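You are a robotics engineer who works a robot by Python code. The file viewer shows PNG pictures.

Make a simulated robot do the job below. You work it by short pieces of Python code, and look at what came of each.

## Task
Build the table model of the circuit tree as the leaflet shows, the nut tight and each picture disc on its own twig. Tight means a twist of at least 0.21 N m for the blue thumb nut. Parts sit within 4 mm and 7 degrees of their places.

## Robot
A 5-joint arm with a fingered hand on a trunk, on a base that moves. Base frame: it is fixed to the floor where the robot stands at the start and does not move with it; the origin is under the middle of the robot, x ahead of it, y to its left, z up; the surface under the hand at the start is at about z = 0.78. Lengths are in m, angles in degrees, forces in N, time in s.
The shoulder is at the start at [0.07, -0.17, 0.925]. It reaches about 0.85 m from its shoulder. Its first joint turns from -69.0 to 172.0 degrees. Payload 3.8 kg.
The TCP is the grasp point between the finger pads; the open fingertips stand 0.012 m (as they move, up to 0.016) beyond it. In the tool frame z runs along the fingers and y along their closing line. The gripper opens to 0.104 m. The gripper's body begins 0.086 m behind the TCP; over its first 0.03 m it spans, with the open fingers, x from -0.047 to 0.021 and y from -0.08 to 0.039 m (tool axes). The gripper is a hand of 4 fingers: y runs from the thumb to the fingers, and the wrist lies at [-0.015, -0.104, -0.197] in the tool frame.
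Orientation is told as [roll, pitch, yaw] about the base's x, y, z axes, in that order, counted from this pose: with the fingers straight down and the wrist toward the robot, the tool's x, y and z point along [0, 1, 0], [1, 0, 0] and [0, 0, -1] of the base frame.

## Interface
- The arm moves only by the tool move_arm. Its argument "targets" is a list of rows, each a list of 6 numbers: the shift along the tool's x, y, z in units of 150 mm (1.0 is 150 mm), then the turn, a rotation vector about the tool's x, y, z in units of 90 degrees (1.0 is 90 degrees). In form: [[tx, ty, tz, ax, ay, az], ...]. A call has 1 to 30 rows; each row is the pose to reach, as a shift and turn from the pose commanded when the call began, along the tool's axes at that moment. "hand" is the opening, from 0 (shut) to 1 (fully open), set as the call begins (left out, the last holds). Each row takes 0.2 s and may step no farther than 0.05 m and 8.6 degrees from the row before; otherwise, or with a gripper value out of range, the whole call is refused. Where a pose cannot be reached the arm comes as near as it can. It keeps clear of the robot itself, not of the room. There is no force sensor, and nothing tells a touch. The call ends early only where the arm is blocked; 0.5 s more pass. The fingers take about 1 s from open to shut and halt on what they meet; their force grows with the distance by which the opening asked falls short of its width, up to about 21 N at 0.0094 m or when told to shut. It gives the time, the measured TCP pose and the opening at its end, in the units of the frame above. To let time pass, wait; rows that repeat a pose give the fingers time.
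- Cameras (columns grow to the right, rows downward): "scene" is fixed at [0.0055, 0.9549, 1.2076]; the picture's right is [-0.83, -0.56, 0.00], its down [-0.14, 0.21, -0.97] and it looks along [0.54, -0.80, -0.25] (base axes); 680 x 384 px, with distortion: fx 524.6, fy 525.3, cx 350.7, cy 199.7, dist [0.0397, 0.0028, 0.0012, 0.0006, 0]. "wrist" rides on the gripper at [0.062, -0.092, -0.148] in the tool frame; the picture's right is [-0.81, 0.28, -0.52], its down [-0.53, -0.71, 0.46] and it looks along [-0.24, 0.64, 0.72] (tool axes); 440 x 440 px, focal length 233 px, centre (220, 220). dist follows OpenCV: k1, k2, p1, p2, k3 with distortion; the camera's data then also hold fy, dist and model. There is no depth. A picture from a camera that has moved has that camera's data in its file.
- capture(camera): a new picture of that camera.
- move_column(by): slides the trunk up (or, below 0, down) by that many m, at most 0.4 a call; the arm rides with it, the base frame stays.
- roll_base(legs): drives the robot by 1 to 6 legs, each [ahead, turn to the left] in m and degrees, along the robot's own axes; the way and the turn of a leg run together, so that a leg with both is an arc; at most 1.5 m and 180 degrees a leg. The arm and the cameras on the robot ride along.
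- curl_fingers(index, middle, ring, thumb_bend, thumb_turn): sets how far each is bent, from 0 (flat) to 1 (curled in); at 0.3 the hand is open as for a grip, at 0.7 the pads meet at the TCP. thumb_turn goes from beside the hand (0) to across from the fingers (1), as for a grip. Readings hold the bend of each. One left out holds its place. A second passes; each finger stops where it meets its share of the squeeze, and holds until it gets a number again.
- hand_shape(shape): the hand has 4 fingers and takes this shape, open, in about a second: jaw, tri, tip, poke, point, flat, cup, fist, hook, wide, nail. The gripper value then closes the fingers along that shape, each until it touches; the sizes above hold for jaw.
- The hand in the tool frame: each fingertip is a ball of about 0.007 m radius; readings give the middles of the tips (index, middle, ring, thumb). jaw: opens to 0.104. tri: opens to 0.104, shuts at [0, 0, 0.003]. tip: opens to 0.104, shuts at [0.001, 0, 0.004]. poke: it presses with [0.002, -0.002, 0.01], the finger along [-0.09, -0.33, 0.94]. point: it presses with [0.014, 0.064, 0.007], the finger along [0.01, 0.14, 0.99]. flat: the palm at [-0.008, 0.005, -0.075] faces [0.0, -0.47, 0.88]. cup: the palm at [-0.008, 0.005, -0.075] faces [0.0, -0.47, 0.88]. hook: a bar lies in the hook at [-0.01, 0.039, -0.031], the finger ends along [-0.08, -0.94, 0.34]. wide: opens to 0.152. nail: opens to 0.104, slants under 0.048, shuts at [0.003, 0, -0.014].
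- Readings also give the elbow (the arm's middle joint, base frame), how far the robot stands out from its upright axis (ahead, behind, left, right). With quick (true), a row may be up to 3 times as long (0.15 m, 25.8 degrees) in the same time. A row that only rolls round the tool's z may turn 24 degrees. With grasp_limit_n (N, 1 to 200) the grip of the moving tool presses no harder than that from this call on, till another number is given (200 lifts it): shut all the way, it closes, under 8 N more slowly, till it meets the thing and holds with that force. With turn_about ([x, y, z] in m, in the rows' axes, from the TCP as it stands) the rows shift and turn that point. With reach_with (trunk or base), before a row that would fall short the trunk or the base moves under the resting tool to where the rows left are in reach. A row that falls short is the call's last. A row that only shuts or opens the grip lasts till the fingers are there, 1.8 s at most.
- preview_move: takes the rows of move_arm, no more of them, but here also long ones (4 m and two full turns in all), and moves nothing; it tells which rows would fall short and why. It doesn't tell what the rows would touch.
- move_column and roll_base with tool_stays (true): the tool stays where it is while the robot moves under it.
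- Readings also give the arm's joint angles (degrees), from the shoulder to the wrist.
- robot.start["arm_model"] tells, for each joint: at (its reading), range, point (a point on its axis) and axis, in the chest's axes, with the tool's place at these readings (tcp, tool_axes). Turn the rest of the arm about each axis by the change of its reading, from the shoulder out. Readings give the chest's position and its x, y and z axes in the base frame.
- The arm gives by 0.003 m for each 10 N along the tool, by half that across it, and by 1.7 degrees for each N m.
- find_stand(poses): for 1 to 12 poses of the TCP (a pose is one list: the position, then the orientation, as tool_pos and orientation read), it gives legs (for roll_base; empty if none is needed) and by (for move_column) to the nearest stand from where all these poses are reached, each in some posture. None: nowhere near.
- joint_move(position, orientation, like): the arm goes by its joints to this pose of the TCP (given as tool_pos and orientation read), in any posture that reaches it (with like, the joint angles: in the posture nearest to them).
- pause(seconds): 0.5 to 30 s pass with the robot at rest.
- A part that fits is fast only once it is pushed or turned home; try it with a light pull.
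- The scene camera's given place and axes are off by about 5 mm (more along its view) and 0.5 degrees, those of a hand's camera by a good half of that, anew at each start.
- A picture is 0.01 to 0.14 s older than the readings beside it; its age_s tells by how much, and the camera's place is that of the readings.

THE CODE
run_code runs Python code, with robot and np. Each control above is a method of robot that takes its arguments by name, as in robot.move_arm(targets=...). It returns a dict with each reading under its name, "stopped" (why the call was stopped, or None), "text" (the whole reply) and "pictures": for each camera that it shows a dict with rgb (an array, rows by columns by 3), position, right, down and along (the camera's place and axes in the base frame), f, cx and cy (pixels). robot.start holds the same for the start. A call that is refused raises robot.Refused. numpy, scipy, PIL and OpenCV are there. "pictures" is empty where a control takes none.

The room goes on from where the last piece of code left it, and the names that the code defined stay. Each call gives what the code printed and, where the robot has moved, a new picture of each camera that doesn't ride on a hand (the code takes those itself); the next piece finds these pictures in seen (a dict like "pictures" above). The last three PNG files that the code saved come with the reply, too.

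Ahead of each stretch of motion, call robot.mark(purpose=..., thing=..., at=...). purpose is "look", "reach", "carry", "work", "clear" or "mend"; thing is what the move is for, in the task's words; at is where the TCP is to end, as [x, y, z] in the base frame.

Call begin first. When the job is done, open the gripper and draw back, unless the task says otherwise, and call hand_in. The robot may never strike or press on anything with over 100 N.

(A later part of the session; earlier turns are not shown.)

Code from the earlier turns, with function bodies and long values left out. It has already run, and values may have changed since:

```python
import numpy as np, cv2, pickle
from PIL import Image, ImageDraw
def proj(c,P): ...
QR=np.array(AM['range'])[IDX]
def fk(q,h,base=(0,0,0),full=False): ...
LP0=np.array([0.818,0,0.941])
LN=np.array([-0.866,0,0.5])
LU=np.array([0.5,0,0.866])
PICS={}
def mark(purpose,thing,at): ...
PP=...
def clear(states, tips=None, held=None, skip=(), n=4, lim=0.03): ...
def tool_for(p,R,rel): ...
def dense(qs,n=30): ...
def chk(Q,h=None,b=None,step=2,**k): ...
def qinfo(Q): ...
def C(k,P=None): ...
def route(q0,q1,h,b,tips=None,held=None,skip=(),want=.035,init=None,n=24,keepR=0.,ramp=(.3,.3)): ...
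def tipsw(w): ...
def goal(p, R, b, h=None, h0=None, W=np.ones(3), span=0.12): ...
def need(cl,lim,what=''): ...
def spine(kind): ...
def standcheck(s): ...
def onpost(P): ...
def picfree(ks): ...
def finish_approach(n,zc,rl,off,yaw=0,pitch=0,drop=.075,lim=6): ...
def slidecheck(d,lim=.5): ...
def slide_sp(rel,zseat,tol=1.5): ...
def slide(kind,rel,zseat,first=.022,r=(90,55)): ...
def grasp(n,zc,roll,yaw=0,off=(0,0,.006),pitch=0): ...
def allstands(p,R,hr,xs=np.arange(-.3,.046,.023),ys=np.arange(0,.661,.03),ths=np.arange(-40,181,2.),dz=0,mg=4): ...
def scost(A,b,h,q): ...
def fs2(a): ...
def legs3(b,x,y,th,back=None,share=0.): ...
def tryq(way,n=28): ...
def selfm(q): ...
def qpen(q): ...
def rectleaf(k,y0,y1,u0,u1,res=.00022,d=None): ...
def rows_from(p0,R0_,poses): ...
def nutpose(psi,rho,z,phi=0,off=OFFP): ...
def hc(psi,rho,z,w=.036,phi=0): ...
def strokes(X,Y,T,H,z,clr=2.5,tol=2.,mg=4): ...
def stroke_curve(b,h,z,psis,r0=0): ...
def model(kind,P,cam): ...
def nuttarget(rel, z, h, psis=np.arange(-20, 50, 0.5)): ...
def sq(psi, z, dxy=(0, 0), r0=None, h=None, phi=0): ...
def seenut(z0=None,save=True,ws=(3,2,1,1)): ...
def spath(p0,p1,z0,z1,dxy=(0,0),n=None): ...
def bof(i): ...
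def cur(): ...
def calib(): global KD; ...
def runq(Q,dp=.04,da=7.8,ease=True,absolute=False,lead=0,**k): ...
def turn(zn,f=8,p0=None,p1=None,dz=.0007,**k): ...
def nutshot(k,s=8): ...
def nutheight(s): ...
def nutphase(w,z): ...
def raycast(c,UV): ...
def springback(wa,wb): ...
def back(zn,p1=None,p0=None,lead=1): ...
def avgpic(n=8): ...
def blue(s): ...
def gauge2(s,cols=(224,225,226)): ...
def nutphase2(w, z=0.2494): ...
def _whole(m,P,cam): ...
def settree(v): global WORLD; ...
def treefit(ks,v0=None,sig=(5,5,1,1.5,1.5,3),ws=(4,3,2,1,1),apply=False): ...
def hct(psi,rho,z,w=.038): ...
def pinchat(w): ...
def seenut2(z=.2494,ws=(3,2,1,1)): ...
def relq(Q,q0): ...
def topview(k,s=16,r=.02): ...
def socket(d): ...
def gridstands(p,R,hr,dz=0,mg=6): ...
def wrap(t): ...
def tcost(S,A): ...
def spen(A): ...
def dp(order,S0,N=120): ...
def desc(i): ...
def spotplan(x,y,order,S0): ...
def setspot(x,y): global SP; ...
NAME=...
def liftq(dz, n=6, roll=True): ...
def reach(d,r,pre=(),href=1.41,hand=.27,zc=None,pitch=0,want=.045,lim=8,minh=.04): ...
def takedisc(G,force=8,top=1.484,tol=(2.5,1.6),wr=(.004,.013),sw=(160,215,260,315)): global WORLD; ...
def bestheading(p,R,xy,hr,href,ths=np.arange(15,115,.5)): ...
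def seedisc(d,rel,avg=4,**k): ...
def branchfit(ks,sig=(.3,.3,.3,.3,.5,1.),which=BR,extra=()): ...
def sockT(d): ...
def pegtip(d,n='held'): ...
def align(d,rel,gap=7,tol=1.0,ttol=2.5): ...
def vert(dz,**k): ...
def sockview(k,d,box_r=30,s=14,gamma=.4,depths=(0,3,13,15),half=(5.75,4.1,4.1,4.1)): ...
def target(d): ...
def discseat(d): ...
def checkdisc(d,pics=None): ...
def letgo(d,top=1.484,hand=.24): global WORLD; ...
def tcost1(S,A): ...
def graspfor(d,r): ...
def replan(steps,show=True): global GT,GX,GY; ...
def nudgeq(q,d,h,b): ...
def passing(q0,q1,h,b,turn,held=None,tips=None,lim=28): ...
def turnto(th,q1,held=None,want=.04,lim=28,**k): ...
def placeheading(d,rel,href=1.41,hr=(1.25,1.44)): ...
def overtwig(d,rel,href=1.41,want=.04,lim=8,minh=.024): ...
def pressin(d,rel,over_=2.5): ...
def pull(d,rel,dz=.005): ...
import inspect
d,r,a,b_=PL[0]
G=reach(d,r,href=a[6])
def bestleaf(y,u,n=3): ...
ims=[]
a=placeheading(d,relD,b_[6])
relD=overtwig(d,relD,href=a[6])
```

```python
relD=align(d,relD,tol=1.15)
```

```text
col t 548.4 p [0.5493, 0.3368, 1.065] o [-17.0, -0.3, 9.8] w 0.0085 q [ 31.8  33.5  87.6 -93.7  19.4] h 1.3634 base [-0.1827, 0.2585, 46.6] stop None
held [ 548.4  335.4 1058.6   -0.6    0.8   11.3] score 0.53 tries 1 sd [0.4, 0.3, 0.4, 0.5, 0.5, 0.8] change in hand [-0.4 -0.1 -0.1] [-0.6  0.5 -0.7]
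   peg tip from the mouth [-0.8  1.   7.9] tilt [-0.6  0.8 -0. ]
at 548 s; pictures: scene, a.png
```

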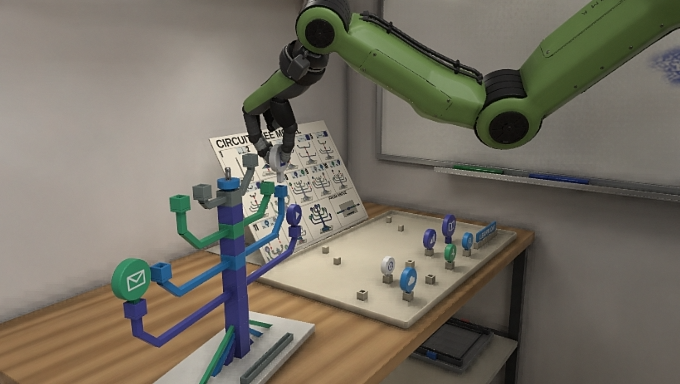

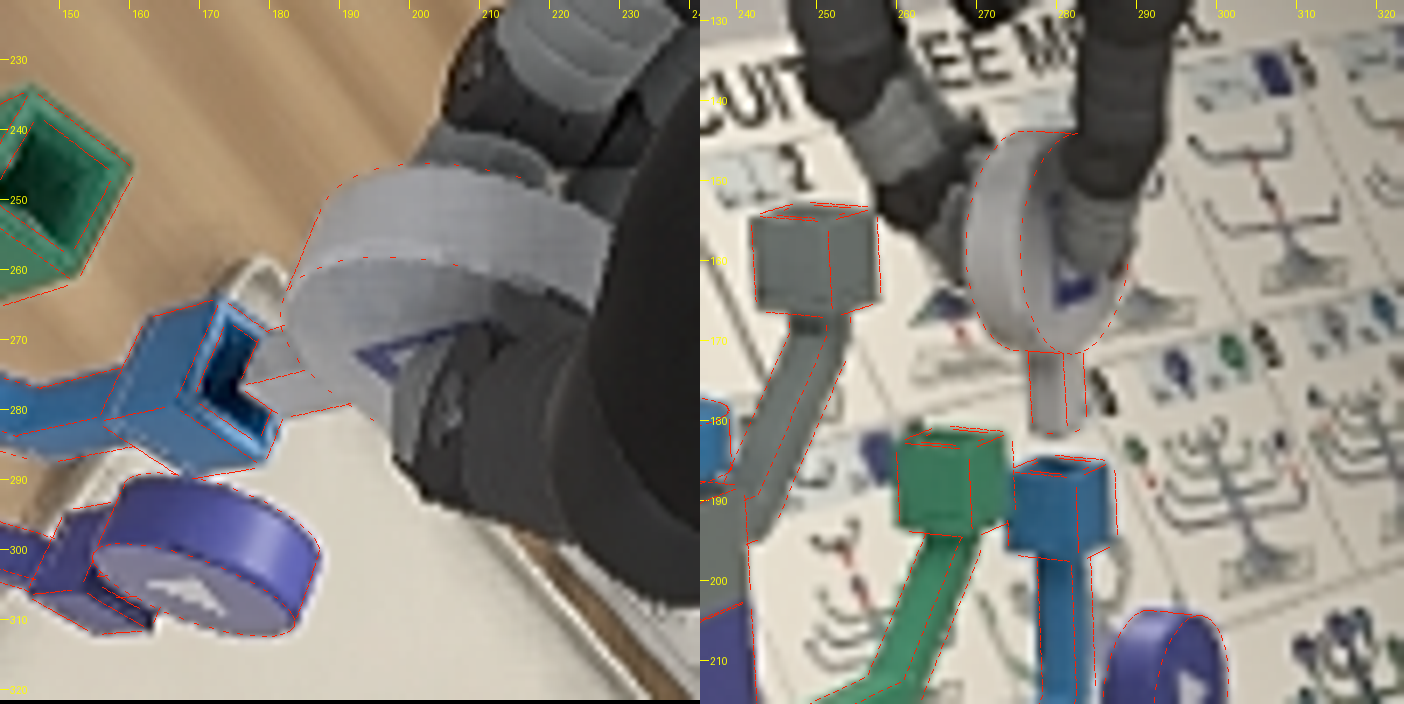

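```python
relD=pressin(d,relD,over_=2.5)
```

```text
at the seat [('index-blueT', 18.3, '0/0'), ('index-greenT', 19.4, '0/0')]
col t 549.4 p [0.5505, 0.3371, 1.0436] o [-17.0, -0.5, 10.0] w 0.0086 q [ 32.   33.6  87.7 -93.8  19.3] h 1.3395 base [-0.1827, 0.2585, 46.6] stop None
held [ 548.5  335.3 1038.2   -0.9   -0.7   12. ] score 0.68 tries 1 sd [0.4, 0.3, 0.4, 1.2, 0.7, 0.8] change in hand [-0.3 -0.6 -1.2] [-0.3 -1.4  0.7]
   peg tip from the mouth [  0.2   0.7 -12.5] tilt [-0.9 -0.7  0.7]
hand went -21.6 of -23.4
at 549 s; pictures: scene, a.png
```

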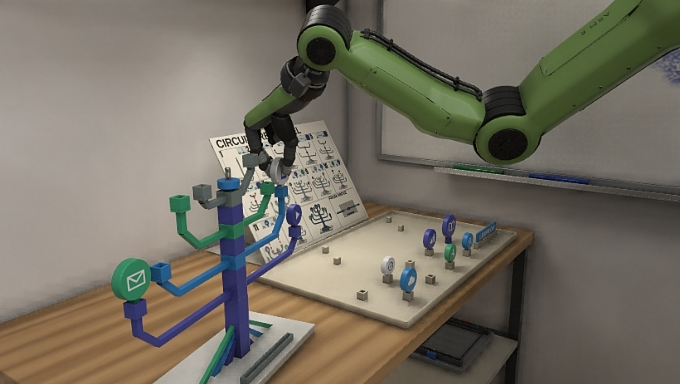

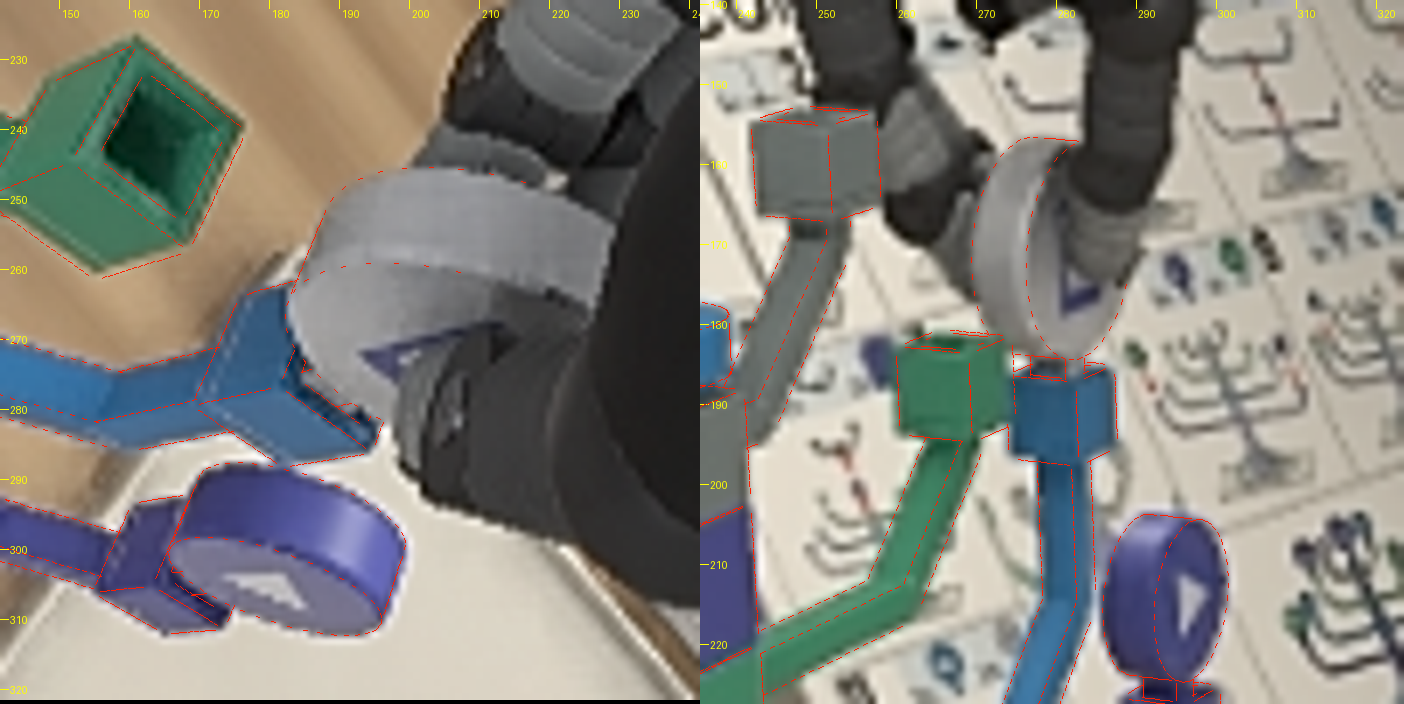

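```python
letgo(d)
```

```text
arm t 550.8 p [0.5497, 0.3375, 1.0406] o [-17.0, -0.3, 10.0] w 0.0245 q [ 31.8  33.5  87.6 -93.7  19.4] h 1.3393 base [-0.1827, 0.2585, 46.6] stop None
   tips [[0.0078, 0.0194, 0.0038], [-0.0093, 0.019, 0.0044], [-0.001, -0.0198, 0.0035]]
 [('thumb-phoneT', 6.1), ('middle-phoneT', 6.6), ('index-phoneT', 7.4)]
col t 553.1 p [0.5492, 0.3377, 1.1836] o [-17.1, -0.1, 9.9] w 0.0252 q [ 31.6  33.5  87.7 -93.7  19.5] h 1.4823 base [-0.1827, 0.2585, 46.6] stop None
phone off its place by [ 0.2 -0.4  0.4] mm [0.4 0.2 0.2] deg
at 553 s; pictures: scene, a.png
```

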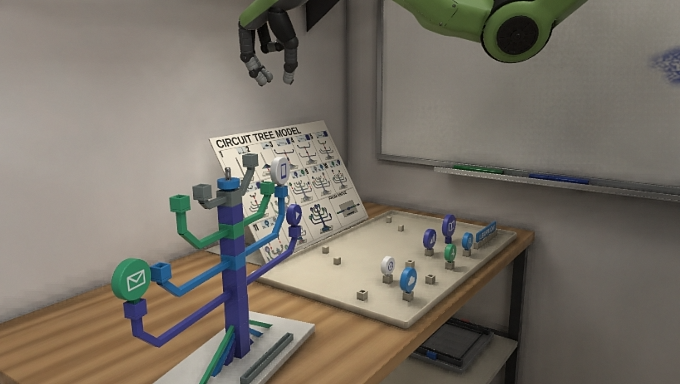

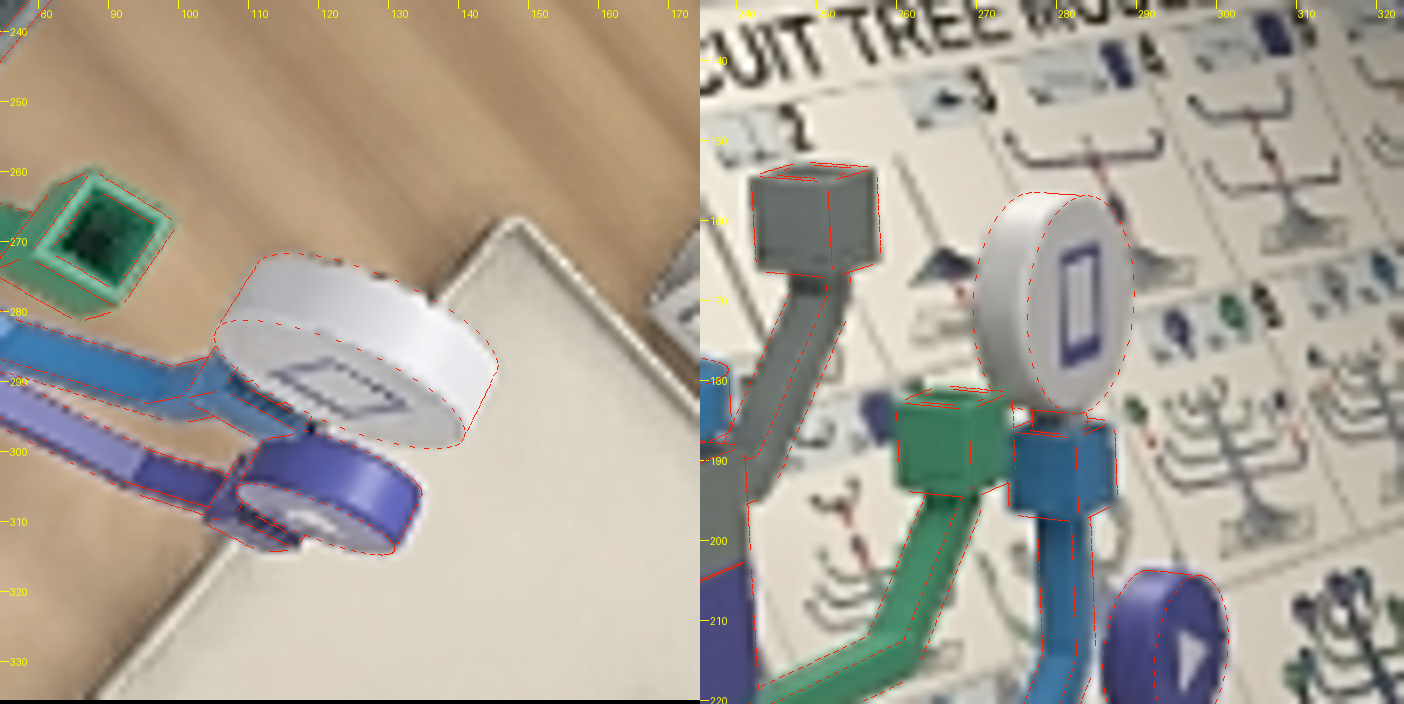

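```python
PL=replan([['search'],['chart','person'],['clock','cloud'],['sign','book']])
d,r,a,b_=PL[0]; mark('reach',NAME[d],graspfor(d,r)[0]); turnto(a[5],a[7:]); G=reach(d,r,href=a[6])
```

```text
43.6
  search -11 47) h1.39 q[-46, 59, 65, -15, 89] -> 75) h1.40 q[27, 38, 71, -85, 46]
  chart   -3 62) h1.39 q[-46, 56, 41, 6, 104] -> 62) h1.41 q[34, 30, 80, -89, 38]
  person -31 62) h1.39 q[-52, 55, 80, -51, 92] -> 62) h1.36 q[20, 47, 90, -100, 27]
  cloud  -25 62) h1.39 q[-31, 48, 90, -69, 76] -> 62) h1.40 q[25, 44, 90, -101, 28]
  clock   11 62) h1.40 q[-42, 57, 64, -9, 112] -> 41) h1.41 q[41, 10, 74, -78, 29]
  sign    -9 41) h1.39 q[-34, 55, 47, 2, 78] -> 79) h1.36 q[-6, 43, 76, -63, 72]
  book   -17 62) h1.35 q[-53, 58, 36, 4, 101] -> 62) h1.41 q[29, 39, 87, -98, 31]
goal [-47.3  60.1  66.1 -15.2  91. ] 1.39 margin 19 tilt left 0.01 way down 0.092
margin [19.0, 57.0, 56.0, 22.0, 81.0] jump 1.5 [('wrist-shelf', 46.6, '0/60')]
arm t 556.7 p [0.4028, -0.1095, 0.919] o [-11.0, 0.0, -1.0] w 0.0274 q [-47.2  59.9  66.2 -15.4  90.8] h 1.4823 base [-0.1827, 0.2585, 46.6] stop None
search0 [ 401.  -111.5  819.9    0.     0.    -0.3] pic [ 1.07  0.59 -0.97 -0.03  0.05 -0.06]
to go [ -0.2   0.  -94. ] [-0.1 -0.   0.7] width 0.0274
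at 557 s; pictures: scene, a.png
```

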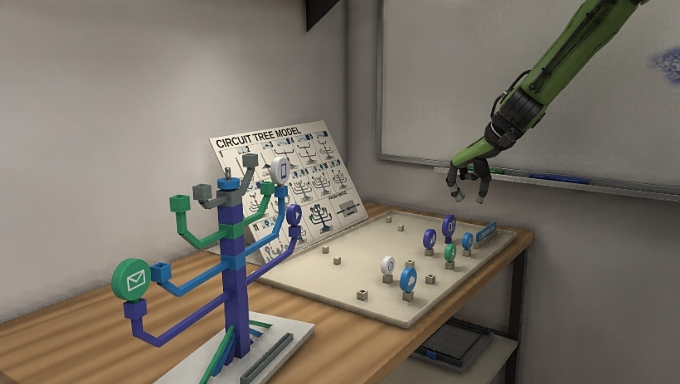

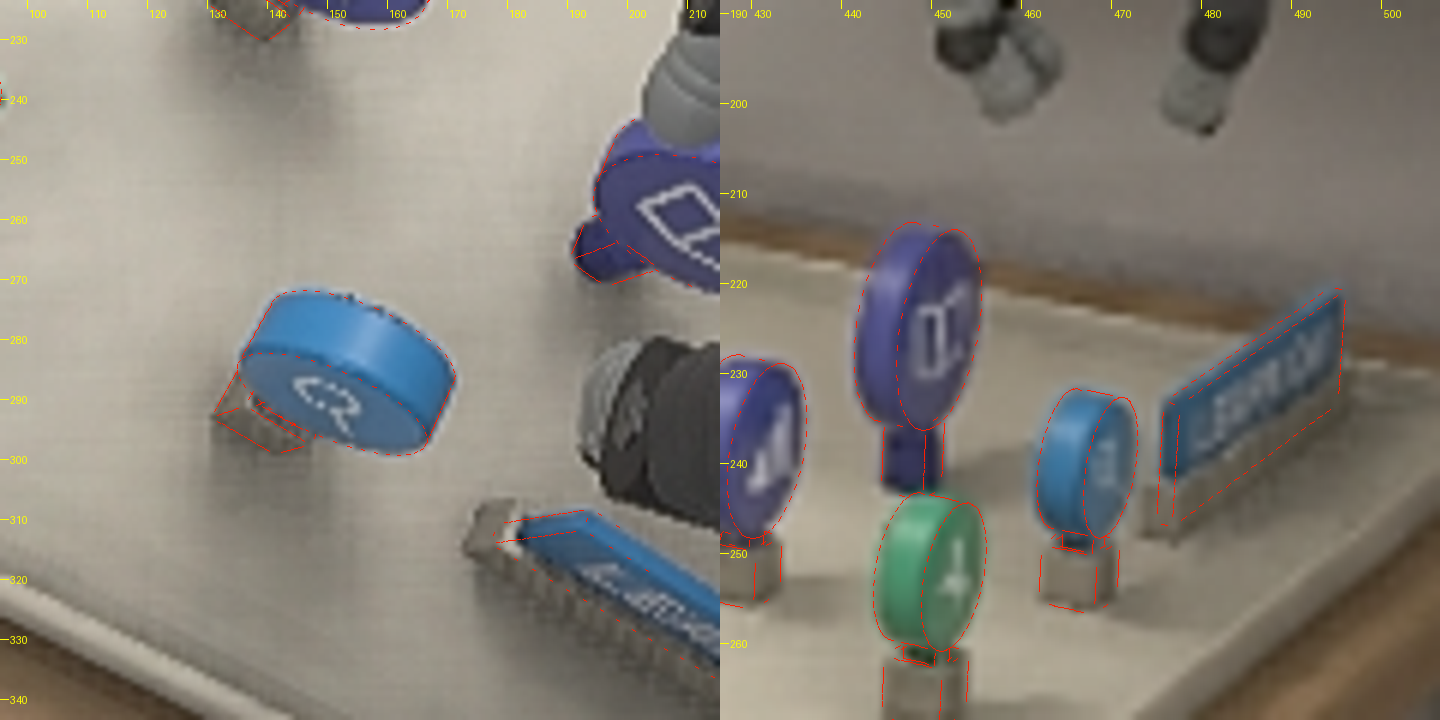

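```python
relD=takedisc(G)
```

```text
off along x 0.0, along closing 0.2, down 94.0 [-0.1 -0.   0.7]
 [('index-chart0', 18.0), ('index-h_search', 18.2), ('thumb-h_search', 20.8), ('middle-h_search', 21.3)]
col t 558.4 p [0.4023, -0.1101, 0.827] o [-11.1, 0.0, -1.0] w 0.0274 q [-47.4  60.1  66.5 -15.7  91. ] h 1.3898 base [-0.1827, 0.2585, 46.6] stop None
search0 [ 400.9 -111.2  819.9    0.     0.    -0.7] pic [ 0.8   0.38 -0.69  0.02  0.06 -0.03]
left [-0.   0.1 -0.9]
arm t 559.7 p [0.4031, -0.11, 0.8259] o [-11.1, 0.0, -1.0] w 0.0072 q [-47.2  59.9  66.4 -15.7  90.8] h 1.3897 base [-0.1827, 0.2585, 46.6] stop None
   tips [[0.0085, 0.0106, 0.0042], [-0.0091, 0.0106, 0.004], [-0.0008, -0.0129, 0.0027]]
col t 561.3 p [0.4021, -0.1093, 0.9207] o [-11.1, 0.1, -1.0] w 0.0069 q [-47.3  59.9  66.4 -15.6  90.8] h 1.4842 base [-0.1827, 0.2585, 46.6] stop None
   tips 0.0069 [[0.0091, 0.0084, 0.0041], [-0.008, 0.0094, 0.0039], [-0.0008, -0.0129, 0.0027]]
held [ 399.5 -111.5  914.     0.1    1.5   -0.4] score 0.66 tries 1 sd [0.4, 0.3, 0.6, 0.5, 0.6, 1.0] change in hand [-0.4 -1.  -0.6] [-0.   1.3  0.4]
at 561 s; pictures: scene, b.png, a.png
```

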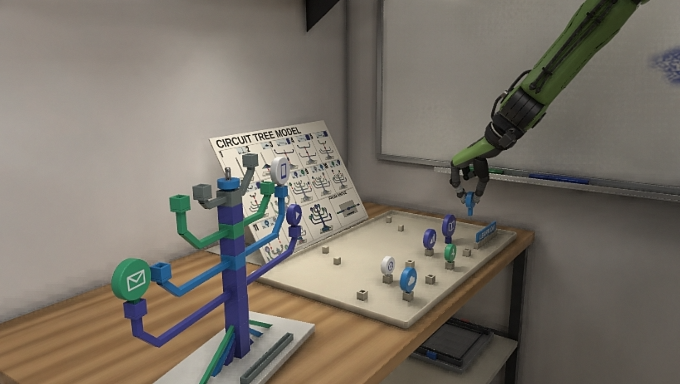

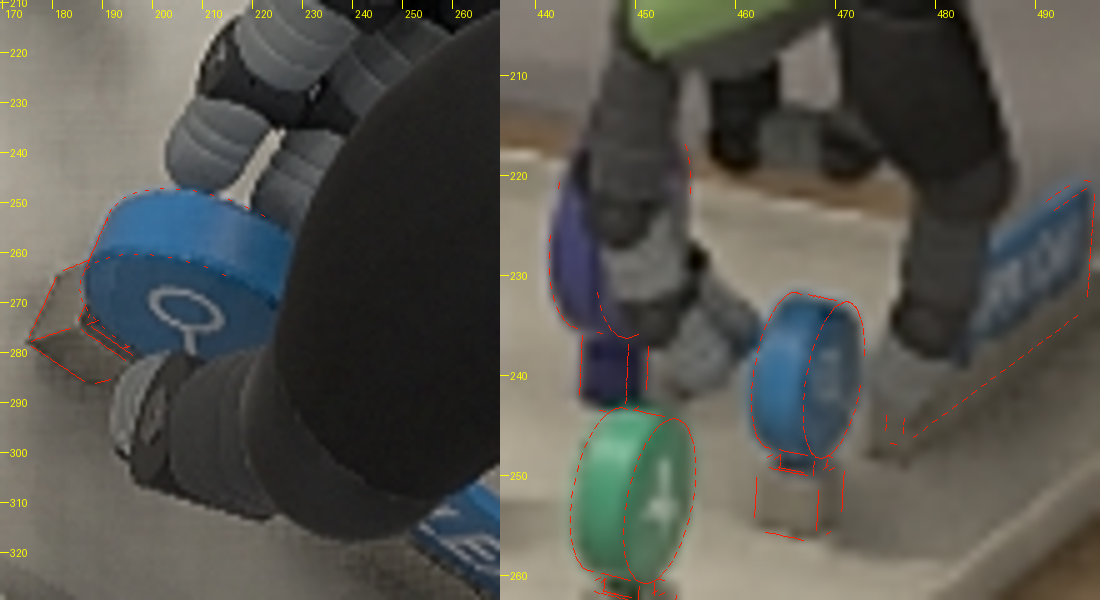

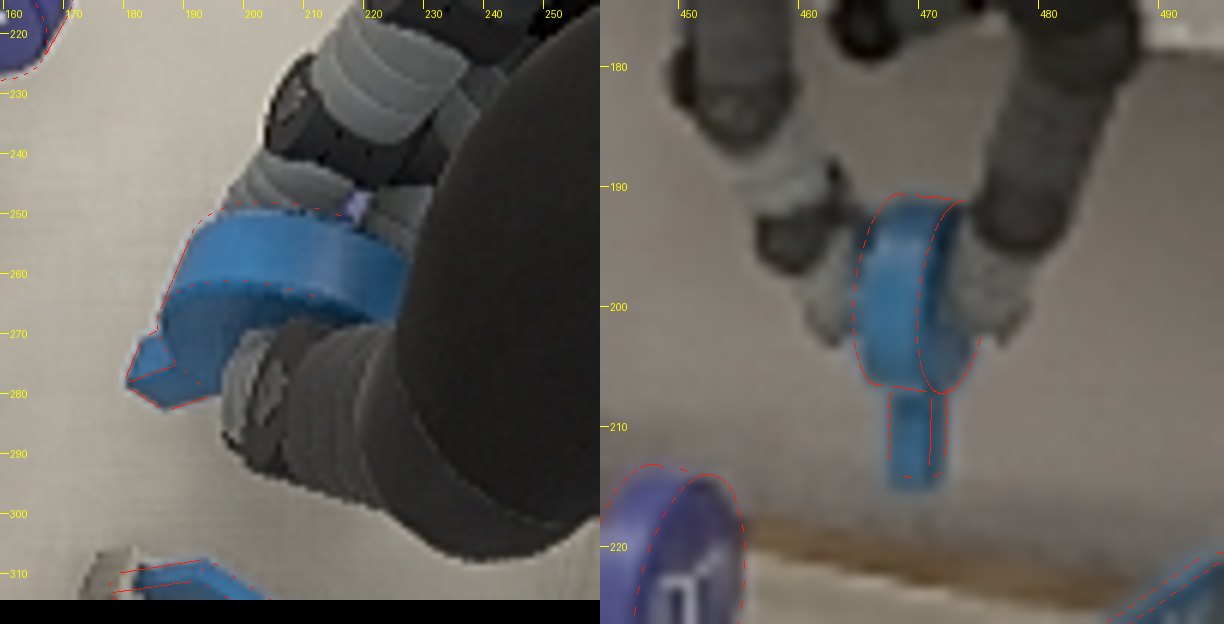

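```python
a=placeheading(d,relD,b_[6]); mark('carry',NAME[d],tool_for(*target(d),relD)[0]); turnto(a[5],a[7:],held=('d_'+d,)+relD,lim=15); relD=overtwig(d,relD,href=a[6])
```

```text
place from (-0.18 0.26 76) h1.40 q[25, 40, 73, -85, 48]
passing u 0.0 dz 0.00 dr 0.00 [-47.  60.  66. -16.  91.] [('index-playT', 25.3, '21/21'), ('index-purpleT', 30.5, '21/21')]
roll t 563.3 p [0.5084, 0.2236, 0.9199] o [-11.2, 0.1, 28.4] w 0.0066 q [-47.3  59.9  66.6 -15.8  90.8] h 1.4842 base [-0.1812, 0.2586, 75.8] stop None
goal [ 25.1  40.   71.2 -83.7  48. ] 1.401 margin 31 self 52 tilt left 0.0 way down 0.083
margin [4.0, 60.0, 17.0, 31.0, 90.0] jump 14.1 [('thumb-phoneT', -14.0, '25/60'), ('index-grayT', -10.6, '25/60'), ('middle-greenT', -8.4, '23/60'), ('palm-grayT', -6.7, '24/60')]
Traceback (most recent call last):
  File "code228", line 1, in <module>
    a=placeheading(d,relD,b_[6]); mark('carry',NAME[d],tool_for(*target(d),relD)[0]); turnto(a[5],a[7:],held=('d_'+d,)+relD,lim=15); relD=overtwig(d,relD,href=a[6])
                                                                                                                                          ~~~~~~~~^^^^^^^^^^^^^^^^^^
  File "code205", line 12, in overtwig
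    Q=route(q,qg,h,b,held=held,want=want,keepR=.5,ramp=(.2,.2)); need(chk(Q,held=held,lim=.06,step=1),lim,qinfo(Q))
                                                                 ~~~~^^^^^^^^^^^^^^^^^^^^^^^^^^^^^^^^^^^^^^^^^^^^^^
Blocked: too close: [('thumb-phoneT', -14.0, '25/60'), ('index-grayT', -10.6, '25/60'), ('middle-greenT', -8.4, '23/60'), ('palm-grayT', -6.7, '24/60')]
at 563 s; pictures: scene
```

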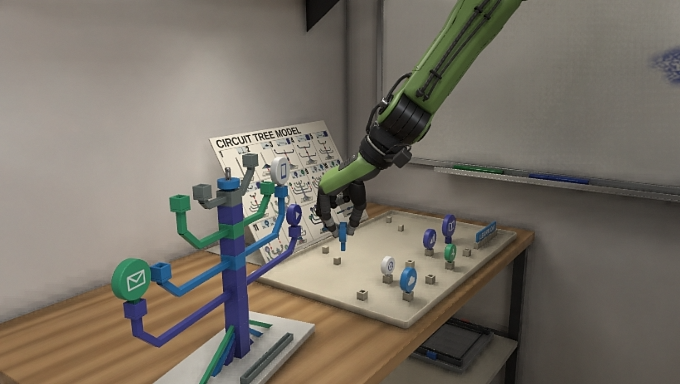

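```python
import dis
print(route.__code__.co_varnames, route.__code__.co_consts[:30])
calib(); q,h,b=cur(); held=('d_'+d,)+relD; tg=target(d); pp_,Rp_=tool_for(*tg,relD)
qg,hs,m,er=goal(pp_,Rp_,b,h0=a[6])
for _ in range(2): qg,_,m,er=goal(tg[0]-fk(qg,hs,b)[1]@relD[0],Rp_,b,h=hs)
print(q,qg,hs,fk(qg,h,b)[0])
for u in np.linspace(0,1,6):
    qu=q+(qg-q)*u; print(qu.round(),fk(qu,h,b)[0].round(3))
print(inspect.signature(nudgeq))
```

```text
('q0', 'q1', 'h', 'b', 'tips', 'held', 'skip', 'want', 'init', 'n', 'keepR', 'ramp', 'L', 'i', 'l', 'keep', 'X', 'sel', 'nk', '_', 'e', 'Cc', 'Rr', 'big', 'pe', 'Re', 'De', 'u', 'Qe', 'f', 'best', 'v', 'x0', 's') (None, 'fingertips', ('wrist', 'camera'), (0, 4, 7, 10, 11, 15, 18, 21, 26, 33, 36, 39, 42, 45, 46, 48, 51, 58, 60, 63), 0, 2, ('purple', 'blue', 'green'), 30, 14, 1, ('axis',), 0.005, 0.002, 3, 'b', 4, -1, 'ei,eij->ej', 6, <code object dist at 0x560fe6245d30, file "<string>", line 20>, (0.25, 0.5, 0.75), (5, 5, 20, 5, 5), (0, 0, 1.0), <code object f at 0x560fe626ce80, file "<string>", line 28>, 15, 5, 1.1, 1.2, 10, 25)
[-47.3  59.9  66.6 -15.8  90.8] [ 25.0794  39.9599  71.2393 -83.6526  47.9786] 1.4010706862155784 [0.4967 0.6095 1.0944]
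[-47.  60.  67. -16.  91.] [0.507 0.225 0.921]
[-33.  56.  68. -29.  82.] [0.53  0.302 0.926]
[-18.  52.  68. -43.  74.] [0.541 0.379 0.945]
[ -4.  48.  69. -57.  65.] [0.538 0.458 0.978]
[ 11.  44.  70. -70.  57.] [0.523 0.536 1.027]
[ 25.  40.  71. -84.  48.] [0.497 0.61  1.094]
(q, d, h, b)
at 563 s; pictures: none, as the robot has not moved
```

```python
def viaroute(q,qg,h,b,held=None,tips=None,lim=30,n=60):
    c=[]
    for u in(.3,.45,.6):
        qu=q+(qg-q)*u; p=fk(qu,h,b)[0]; rad=np.r_[p[:2]-b[:2],0]; rad/=np.linalg.norm(rad)
        for dz in(0,.05,.1,.15,.2):
            for dr in(0,.05,.1,.15,.2):
                qv=nudgeq(qu,np.array([0,0,dz])-rad*dr,h,b); Q=dense([q,qv,qg],n); A=np.array(Q)
                if np.minimum(A-QR[:,0],QR[:,1]-A).min()<4 or A[:,2].min()<22 or selfm(A).min()<2: continue
                c.append((np.linalg.norm(np.diff(A,axis=0)*[1,1,1,.7,.5],axis=1).sum(),u,dz,dr,Q))
    c.sort(key=lambda t:t[0]); best=None
    for cost,u,dz,dr,Q in c:
        cl=chk(Q,h,b,held=held,tips=tips,lim=.06,step=3); v=cl[0][1] if cl else 60
        if best is None or v>best[0]: best=(v,cost,u,dz,dr,Q)
        if v>=lim: break
    print('via',np.round(best[:5],2)); return best[5]
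Q=viaroute(q,qg,h,b,held=held,lim=22); print(chk(Q,held=held,lim=.06,step=1),qinfo(Q))
for x in Q[::6]: print(x.round(),fk(x,h,b)[0].round(3))
try:
    Q2=route(q,qg,h,b,held=held,want=.04,keepR=.5,ramp=(.2,.2),init=Q); print(chk(Q2,held=held,lim=.06,step=1),qinfo(Q2))
except Exception as e: print('err',e)
```

```text
via [ 11.8  190.18   0.6    0.15   0.2 ]
[('held-greenT', 11.8, '117/121'), ('middle-playT', 15.3, '2/121'), ('index-playT', 20.9, '1/121'), ('middle-purpleT', 22.5, '3/121')] margin [19.0, 63.0, 9.0, 16.0, 81.0] jump 2.2
[-47.  60.  67. -16.  91.] [0.507 0.225 0.921]
[-47.  62.  79. -28.  88.] [0.484 0.286 0.936]
[-47.  65.  91. -40.  85.] [0.458 0.33  0.958]
[-47.  66. 101. -52.  82.] [0.431 0.36  0.982]
[-46.  68. 109. -62.  79.] [0.406 0.379 1.008]
[-45.  68. 116. -71.  76.] [0.386 0.389 1.034]
[-44.  69. 122. -80.  74.] [0.37  0.394 1.058]
[-43.  70. 127. -86.  71.] [0.358 0.396 1.08 ]
[-42.  70. 131. -92.  69.] [0.35  0.396 1.098]
[-41.  70. 133. -96.  67.] [0.346 0.397 1.112]
[-40.  70. 135. -98.  64.] [0.344 0.401 1.123]
[-38.  70. 135. -99.  62.] [0.347 0.408 1.129]
[-35.  69. 133. -99.  60.] [0.356 0.418 1.135]
[-31.  68. 131. -98.  59.] [0.371 0.431 1.139]
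[-26.  65. 126. -98.  57.] [0.391 0.446 1.143]
[-19.  62. 120. -97.  55.] [0.415 0.463 1.144]
[-11.  59. 113. -96.  53.] [0.44  0.482 1.143]
[ -3.  54. 105. -94.  52.] [0.464 0.504 1.138]
[  6.  50.  95. -91.  51.] [0.483 0.532 1.127]
[ 15.  45.  84. -88.  49.] [0.495 0.566 1.112]
[ 25.  40.  71. -84.  48.] [0.497 0.61  1.094]
[('index-purpleT', 30.0, '0/60'), ('index-playT', 30.7, '0/60'), ('held-greenT', 30.9, '59/60'), ('middle-playT', 31.3, '0/60')] margin [19.0, 59.0, 58.0, 31.0, 82.0] jump 2.3
at 563 s; pictures: none, as the robot has not moved
```

```python
for x in Q2[::6]: print(x.round(),fk(x,h,b)[0].round(3))
_route0=route
def route(q0,q1,h,b,tips=None,held=None,**k):
    Q=_route0(q0,q1,h,b,tips=tips,held=held,**k); kk={'skip':k['skip']} if 'skip' in k else {}
    cl=chk(Q,h,b,held=held,tips=tips,lim=.06,step=2,**kk)
    if cl and cl[0][1]<12 and 'init' not in k:
        Qi=viaroute(q0,q1,h,b,held=held,tips=tips,lim=15); Q2=_route0(q0,q1,h,b,tips=tips,held=held,init=Qi,**k); c2=chk(Q2,h,b,held=held,tips=tips,lim=.06,step=2,**kk)
        if not c2 or c2[0][1]>cl[0][1]+2: return Q2
    return Q
need(chk(Q2,held=held,lim=.06,step=1),8,qinfo(Q2)); print(selfm(np.array(Q2)).min())
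need(clear([(qg,x,b) for x in np.linspace(h,hs,6)],lim=.04),3,'down')
mark('carry',NAME[d],pp_); runq(Q2,absolute=True); relD=seedisc(d,relD)
```

```text
[-47.  59.  68. -17.  90.] [0.497 0.229 0.914]
[-43.  53.  73. -25.  86.] [0.455 0.258 0.89 ]
[-37.  49.  76. -33.  81.] [0.436 0.297 0.88 ]
[-30.  46.  79. -41.  76.] [0.428 0.345 0.882]
[-22.  43.  81. -48.  71.] [0.424 0.401 0.895]
[-14.  41.  83. -57.  66.] [0.418 0.462 0.918]
[ -6.  38.  85. -65.  62.] [0.413 0.521 0.952]
[  2.  37.  86. -72.  57.] [0.411 0.573 0.993]
[ 10.  36.  85. -78.  53.] [0.42  0.61  1.035]
[ 19.  37.  80. -82.  50.] [0.449 0.625 1.072]
margin [19.0, 59.0, 58.0, 31.0, 82.0] jump 2.3 [('index-purpleT', 30.0, '0/60'), ('index-playT', 30.7, '0/60'), ('held-greenT', 30.9, '59/60'), ('middle-playT', 31.3, '0/60')]
42.52757275364026
down [('ring-greenT', 5.0, '5/5'), ('index-mailT', 12.1, '5/5'), ('index-blueT', 15.2, '5/5'), ('thumb-blueT', 17.2, '5/5')]
arm t 567.0 p [0.4956, 0.6082, 1.094] o [-11.0, -1.4, 10.8] w 0.007 q [ 24.8  39.9  71.8 -83.8  48.3] h 1.4842 base [-0.1812, 0.2586, 75.8] stop None
held [ 494.4  607.7 1086.5   -1.    -0.8   13.3] score 0.60 tries 1 sd [0.3, 0.2, 0.3, 0.5, 0.5, 0.8] change in hand [-0.2  0.3  0.4] [-1.1 -0.9  2.1]
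   peg tip from the mouth [ 1.4  0.4 69.5] tilt [-1.  -0.8  2. ]
at 567 s; pictures: scene, a.png
```

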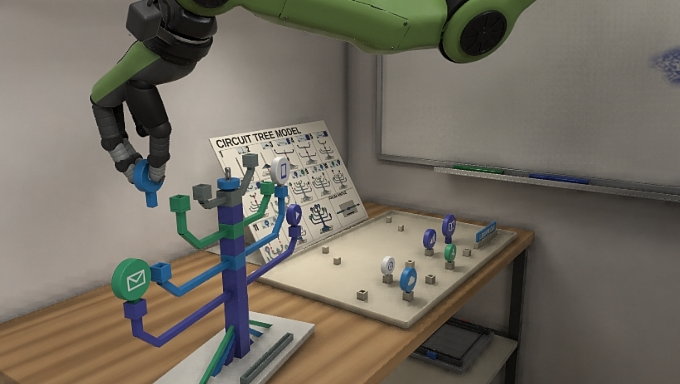

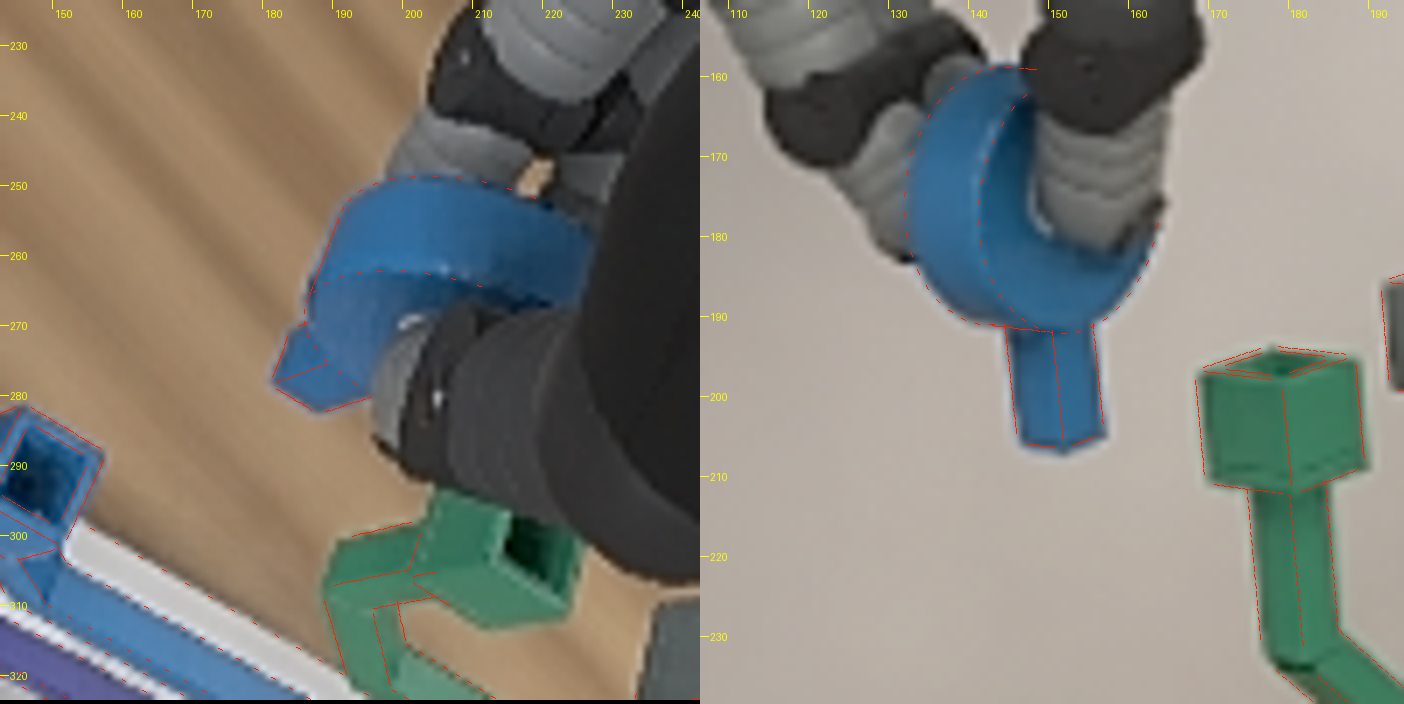

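```python
relD=align(d,relD,tol=1.15)
```

```text
col t 568.3 p [0.4952, 0.6087, 1.0324] o [-10.9, -1.6, 10.8] w 0.007 q [ 24.7  40.   72.  -83.8  48.3] h 1.4219 base [-0.1812, 0.2586, 75.8] stop None
held [ 494.9  607.6 1024.8   -0.8   -0.6   13.7] score 0.62 tries 1 sd [0.3, 0.2, 0.3, 0.6, 0.5, 0.9] change in hand [ 0.3 -0.  -0.1] [0.3 0.3 0.3]
   peg tip from the mouth [1.8 0.5 7.8] tilt [-0.8 -0.6  2.4]
   correct [1.8 0.5 7.8] [-0.8 -0.6  2.4] left [-0.1 -0.1 -0. ]
arm t 569.5 p [0.4937, 0.6078, 1.028] o [-10.5, -0.6, 8.7] w 0.007 q [ 25.5  39.6  70.6 -84.5  49.6] h 1.422 base [-0.1812, 0.2586, 75.8] stop None
held [ 492.7  606.8 1021.8   -0.8    0.2   11.2] score 0.57 tries 1 sd [0.3, 0.2, 0.3, 0.5, 0.5, 0.8] change in hand [ 0.1 -0.6 -0.5] [-0.5 -0.2 -0.4]
   peg tip from the mouth [-1.   0.1  4.8] tilt [-0.8  0.2 -0.1]
at 570 s; pictures: scene, a.png
```

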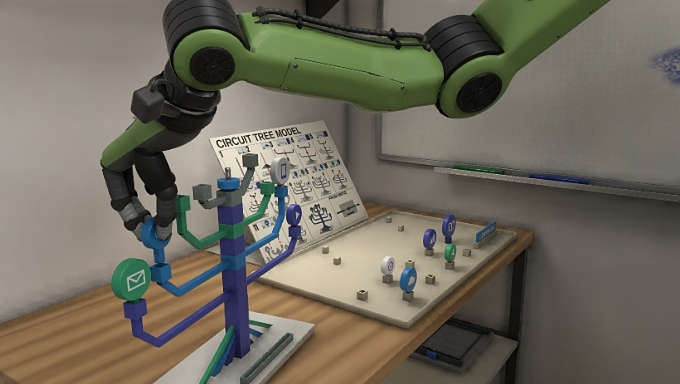

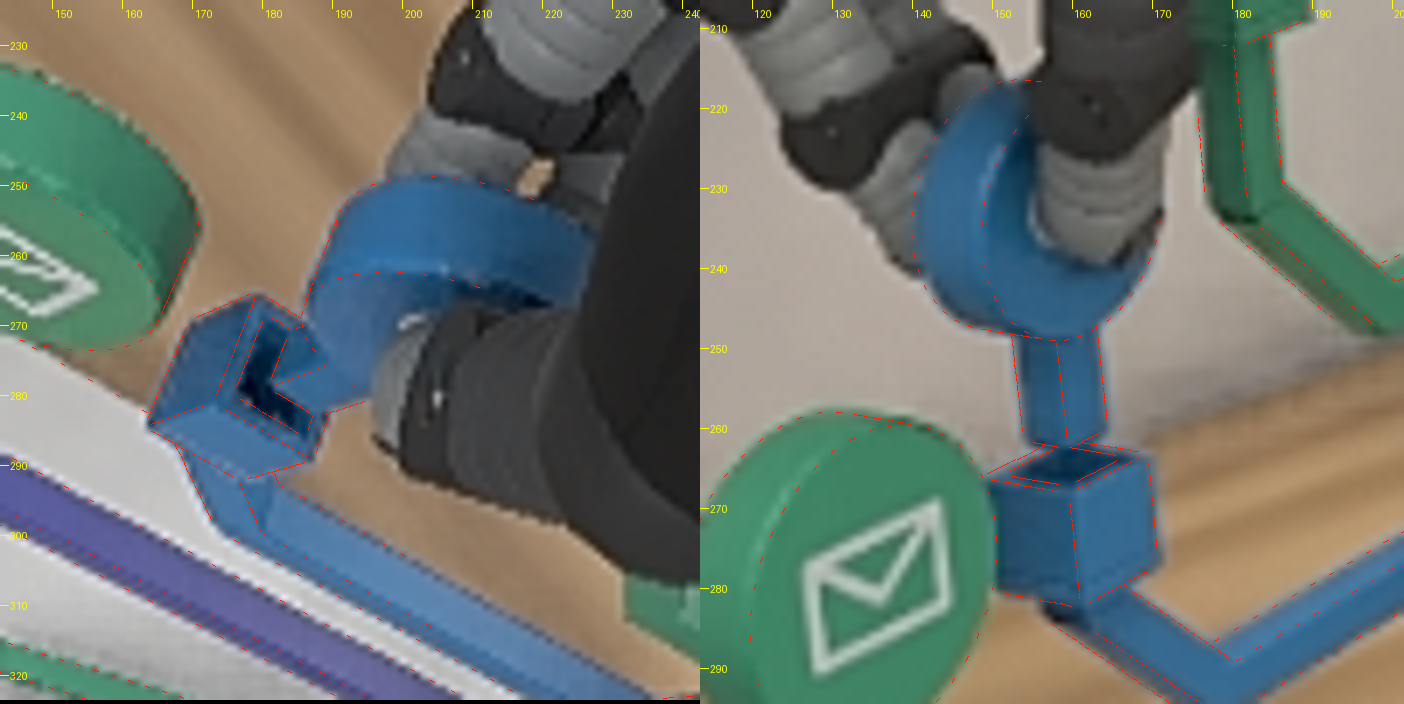

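```python
relD=pressin(d,relD,over_=2.3)
```

```text
at the seat [('ring-greenT', 4.0, '0/0'), ('index-mailT', 11.4, '0/0'), ('index-blueT', 14.9, '0/0'), ('thumb-mailT', 17.1, '0/0')]
col t 570.5 p [0.4938, 0.6084, 1.0102] o [-10.5, -0.7, 8.7] w 0.0073 q [ 25.5  39.6  70.8 -84.7  49.6] h 1.4014 base [-0.1812, 0.2586, 75.8] stop None
held [ 492.4  607.1 1004.3   -0.3   -0.6   12.1] score 0.59 tries 1 sd [0.4, 0.2, 0.3, 1.3, 0.8, 0.8] change in hand [-0.3  0.4 -0.5] [ 0.5 -0.7  0.9]
   peg tip from the mouth [ -0.7   0.7 -12.7] tilt [-0.3 -0.6  0.8]
hand went -18.0 of -20.1
at 570 s; pictures: scene, a.png
```

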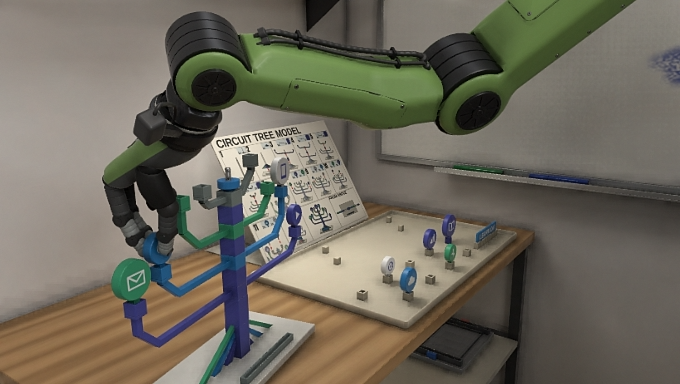

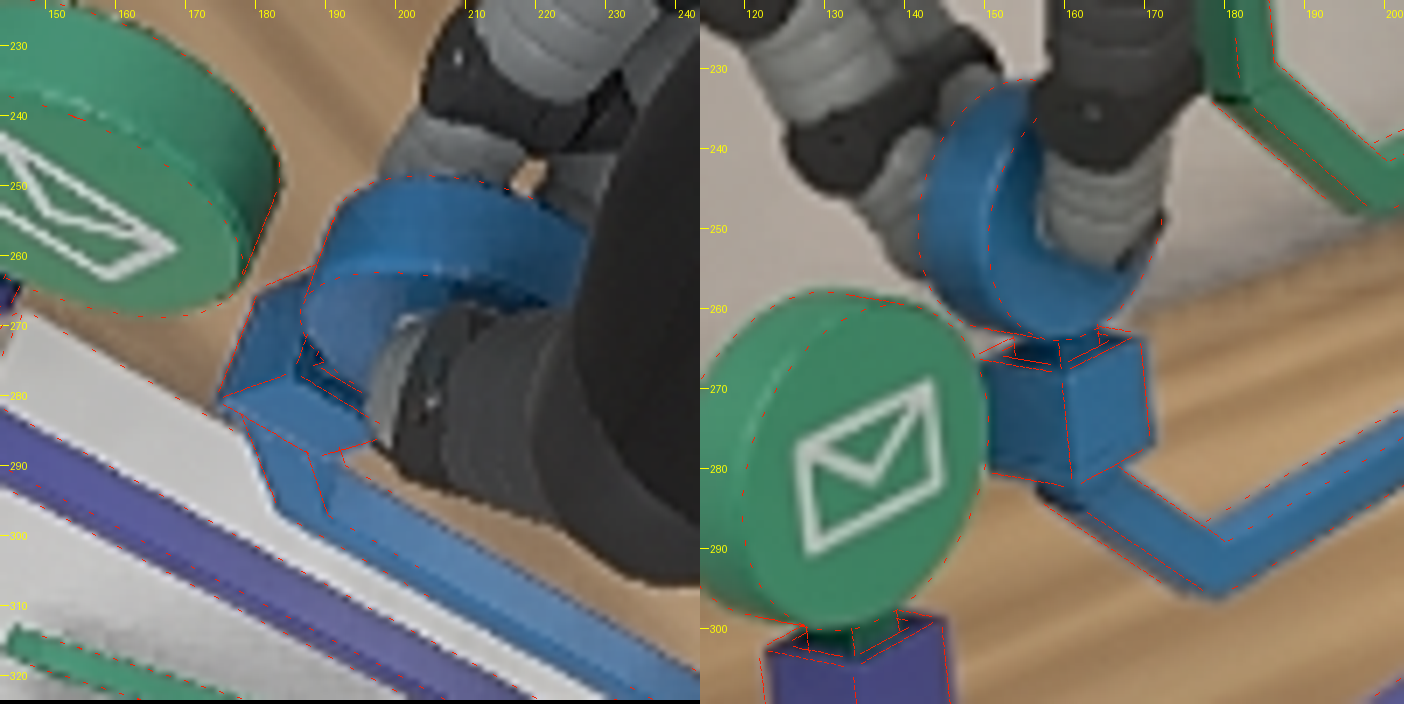

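```python
letgo(d)
```

```text
arm t 572.0 p [0.4927, 0.6074, 1.0071] o [-10.5, -0.6, 8.7] w 0.0245 q [ 25.4  39.6  70.7 -84.6  49.6] h 1.4009 base [-0.1812, 0.2586, 75.8] stop None
   tips [[0.009, 0.0193, 0.0043], [-0.0079, 0.0187, 0.0044], [-0.0001, -0.0215, 0.0029]]
 [('ring-greenT', 5.0), ('middle-searchT', 5.3), ('index-searchT', 6.7)]
col t 573.5 p [0.4933, 0.6077, 1.0902] o [-10.6, -0.5, 8.7] w 0.0245 q [ 25.3  39.6  70.8 -84.6  49.7] h 1.4841 base [-0.1812, 0.2586, 75.8] stop None
search off its place by [-1.  -0.1  0.5] mm [ 0.1 -0.7  1.3] deg
at 574 s; pictures: scene, a.png
```

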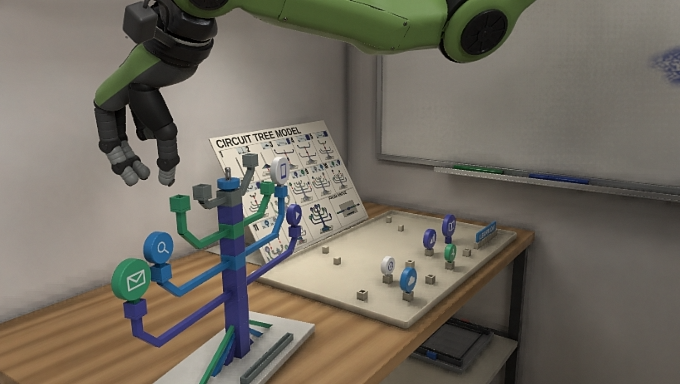

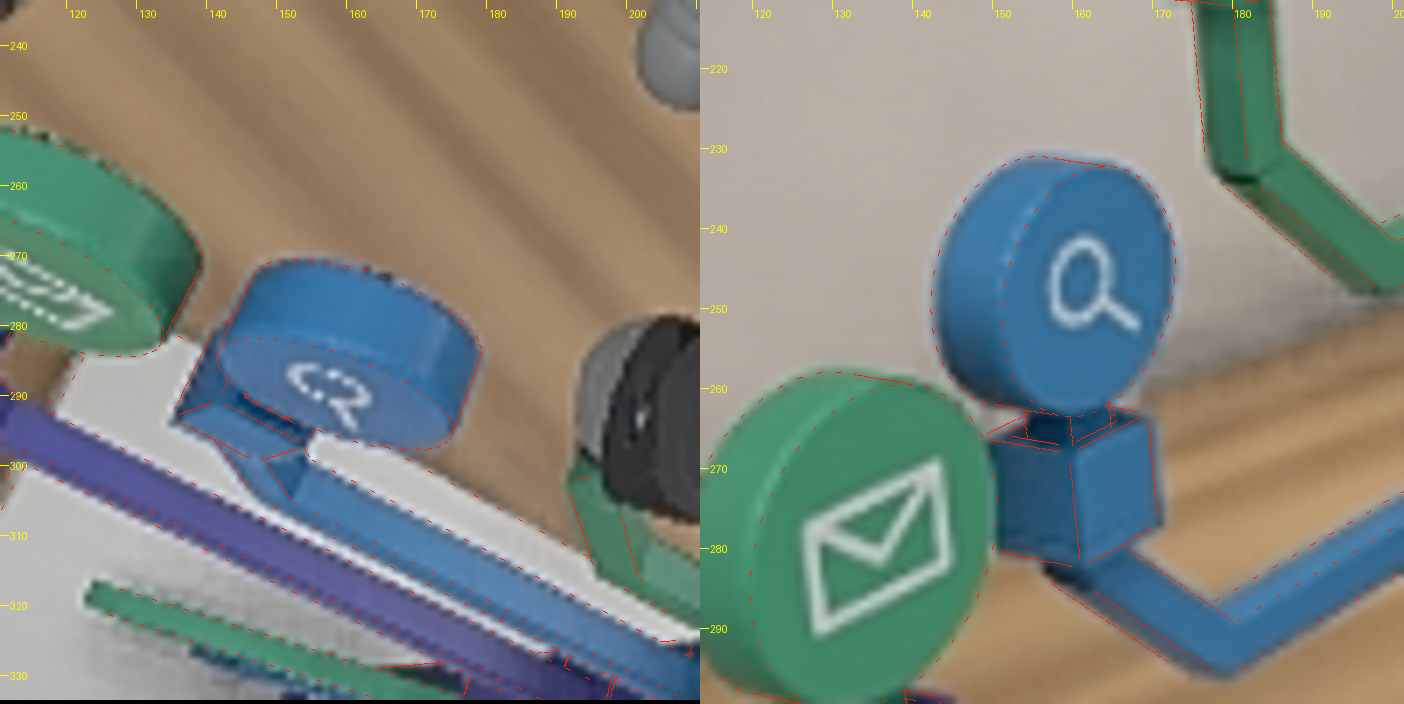

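```python
PL=replan([['chart','person'],['clock','cloud'],['sign','book']])
d,r,a,b_=PL[0]; q,h,b=cur(); qv=passing(q,a[7:],h,b,a[5]-b[2]); print(fk(qv,h,b)[0])
b2=(b[0],b[1],a[5])
if np.abs(qv-q).max()>.5:
    Q=route(q,qv,h,b,want=.04,ramp=(.2,.2)); print(chk(Q,lim=.05,step=1),[fk(x,h,b)[0].round(2).tolist() for x in Q[::10]])
Q=route(qv,a[7:],h,b2,want=.045,tips=tipsw(.03),ramp=(.2,.25)); print(chk(Q,h,b2,lim=.05,step=1),[fk(x,h,b2)[0].round(2).tolist() for x in Q[::10]])
```

```text
37.1
  chart   -7 65) h1.40 q[-46, 53, 38, 4, 102] -> 65) h1.41 q[33, 34, 80, -92, 38]
  person -35 65) h1.39 q[-53, 54, 78, -54, 91] -> 65) h1.38 q[14, 50, 88, -98, 31]
  clock    5 65) h1.40 q[-46, 58, 66, -15, 114] -> 48) h1.40 q[39, 18, 79, -84, 32]
  cloud   -9 48) h1.41 q[-19, 40, 87, -54, 64] -> 48) h1.40 q[36, 28, 87, -95, 23]
  book     3 48) h1.30 q[-51, 70, 40, 23, 111] -> 42) h1.40 q[41, 16, 81, -88, 25]
  sign    -9 42) h1.39 q[-32, 54, 43, 5, 77] -> 83) h1.39 q[-9, 44, 69, -57, 77]
passing u 1.0 dz 0.00 dr 0.00 [-46.  53.  38.   4. 102.] []
[0.5241 0.063  0.913 ]
[('palm-phoneT', 38.4, '28/60'), ('index-phoneT', 41.2, '28/60'), ('thumb-phoneT', 46.1, '22/60')] [[0.51, 0.6, 1.12], [0.54, 0.49, 1.19], [0.56, 0.34, 1.12], [0.57, 0.19, 1.06], [0.57, 0.11, 0.99], [0.54, 0.1, 0.93]]
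[] [[0.47, -0.07, 0.91], [0.47, -0.07, 0.91], [0.47, -0.07, 0.91], [0.47, -0.07, 0.91], [0.47, -0.07, 0.91], [0.47, -0.07, 0.91]]
at 574 s; pictures: none, as the robot has not moved
```

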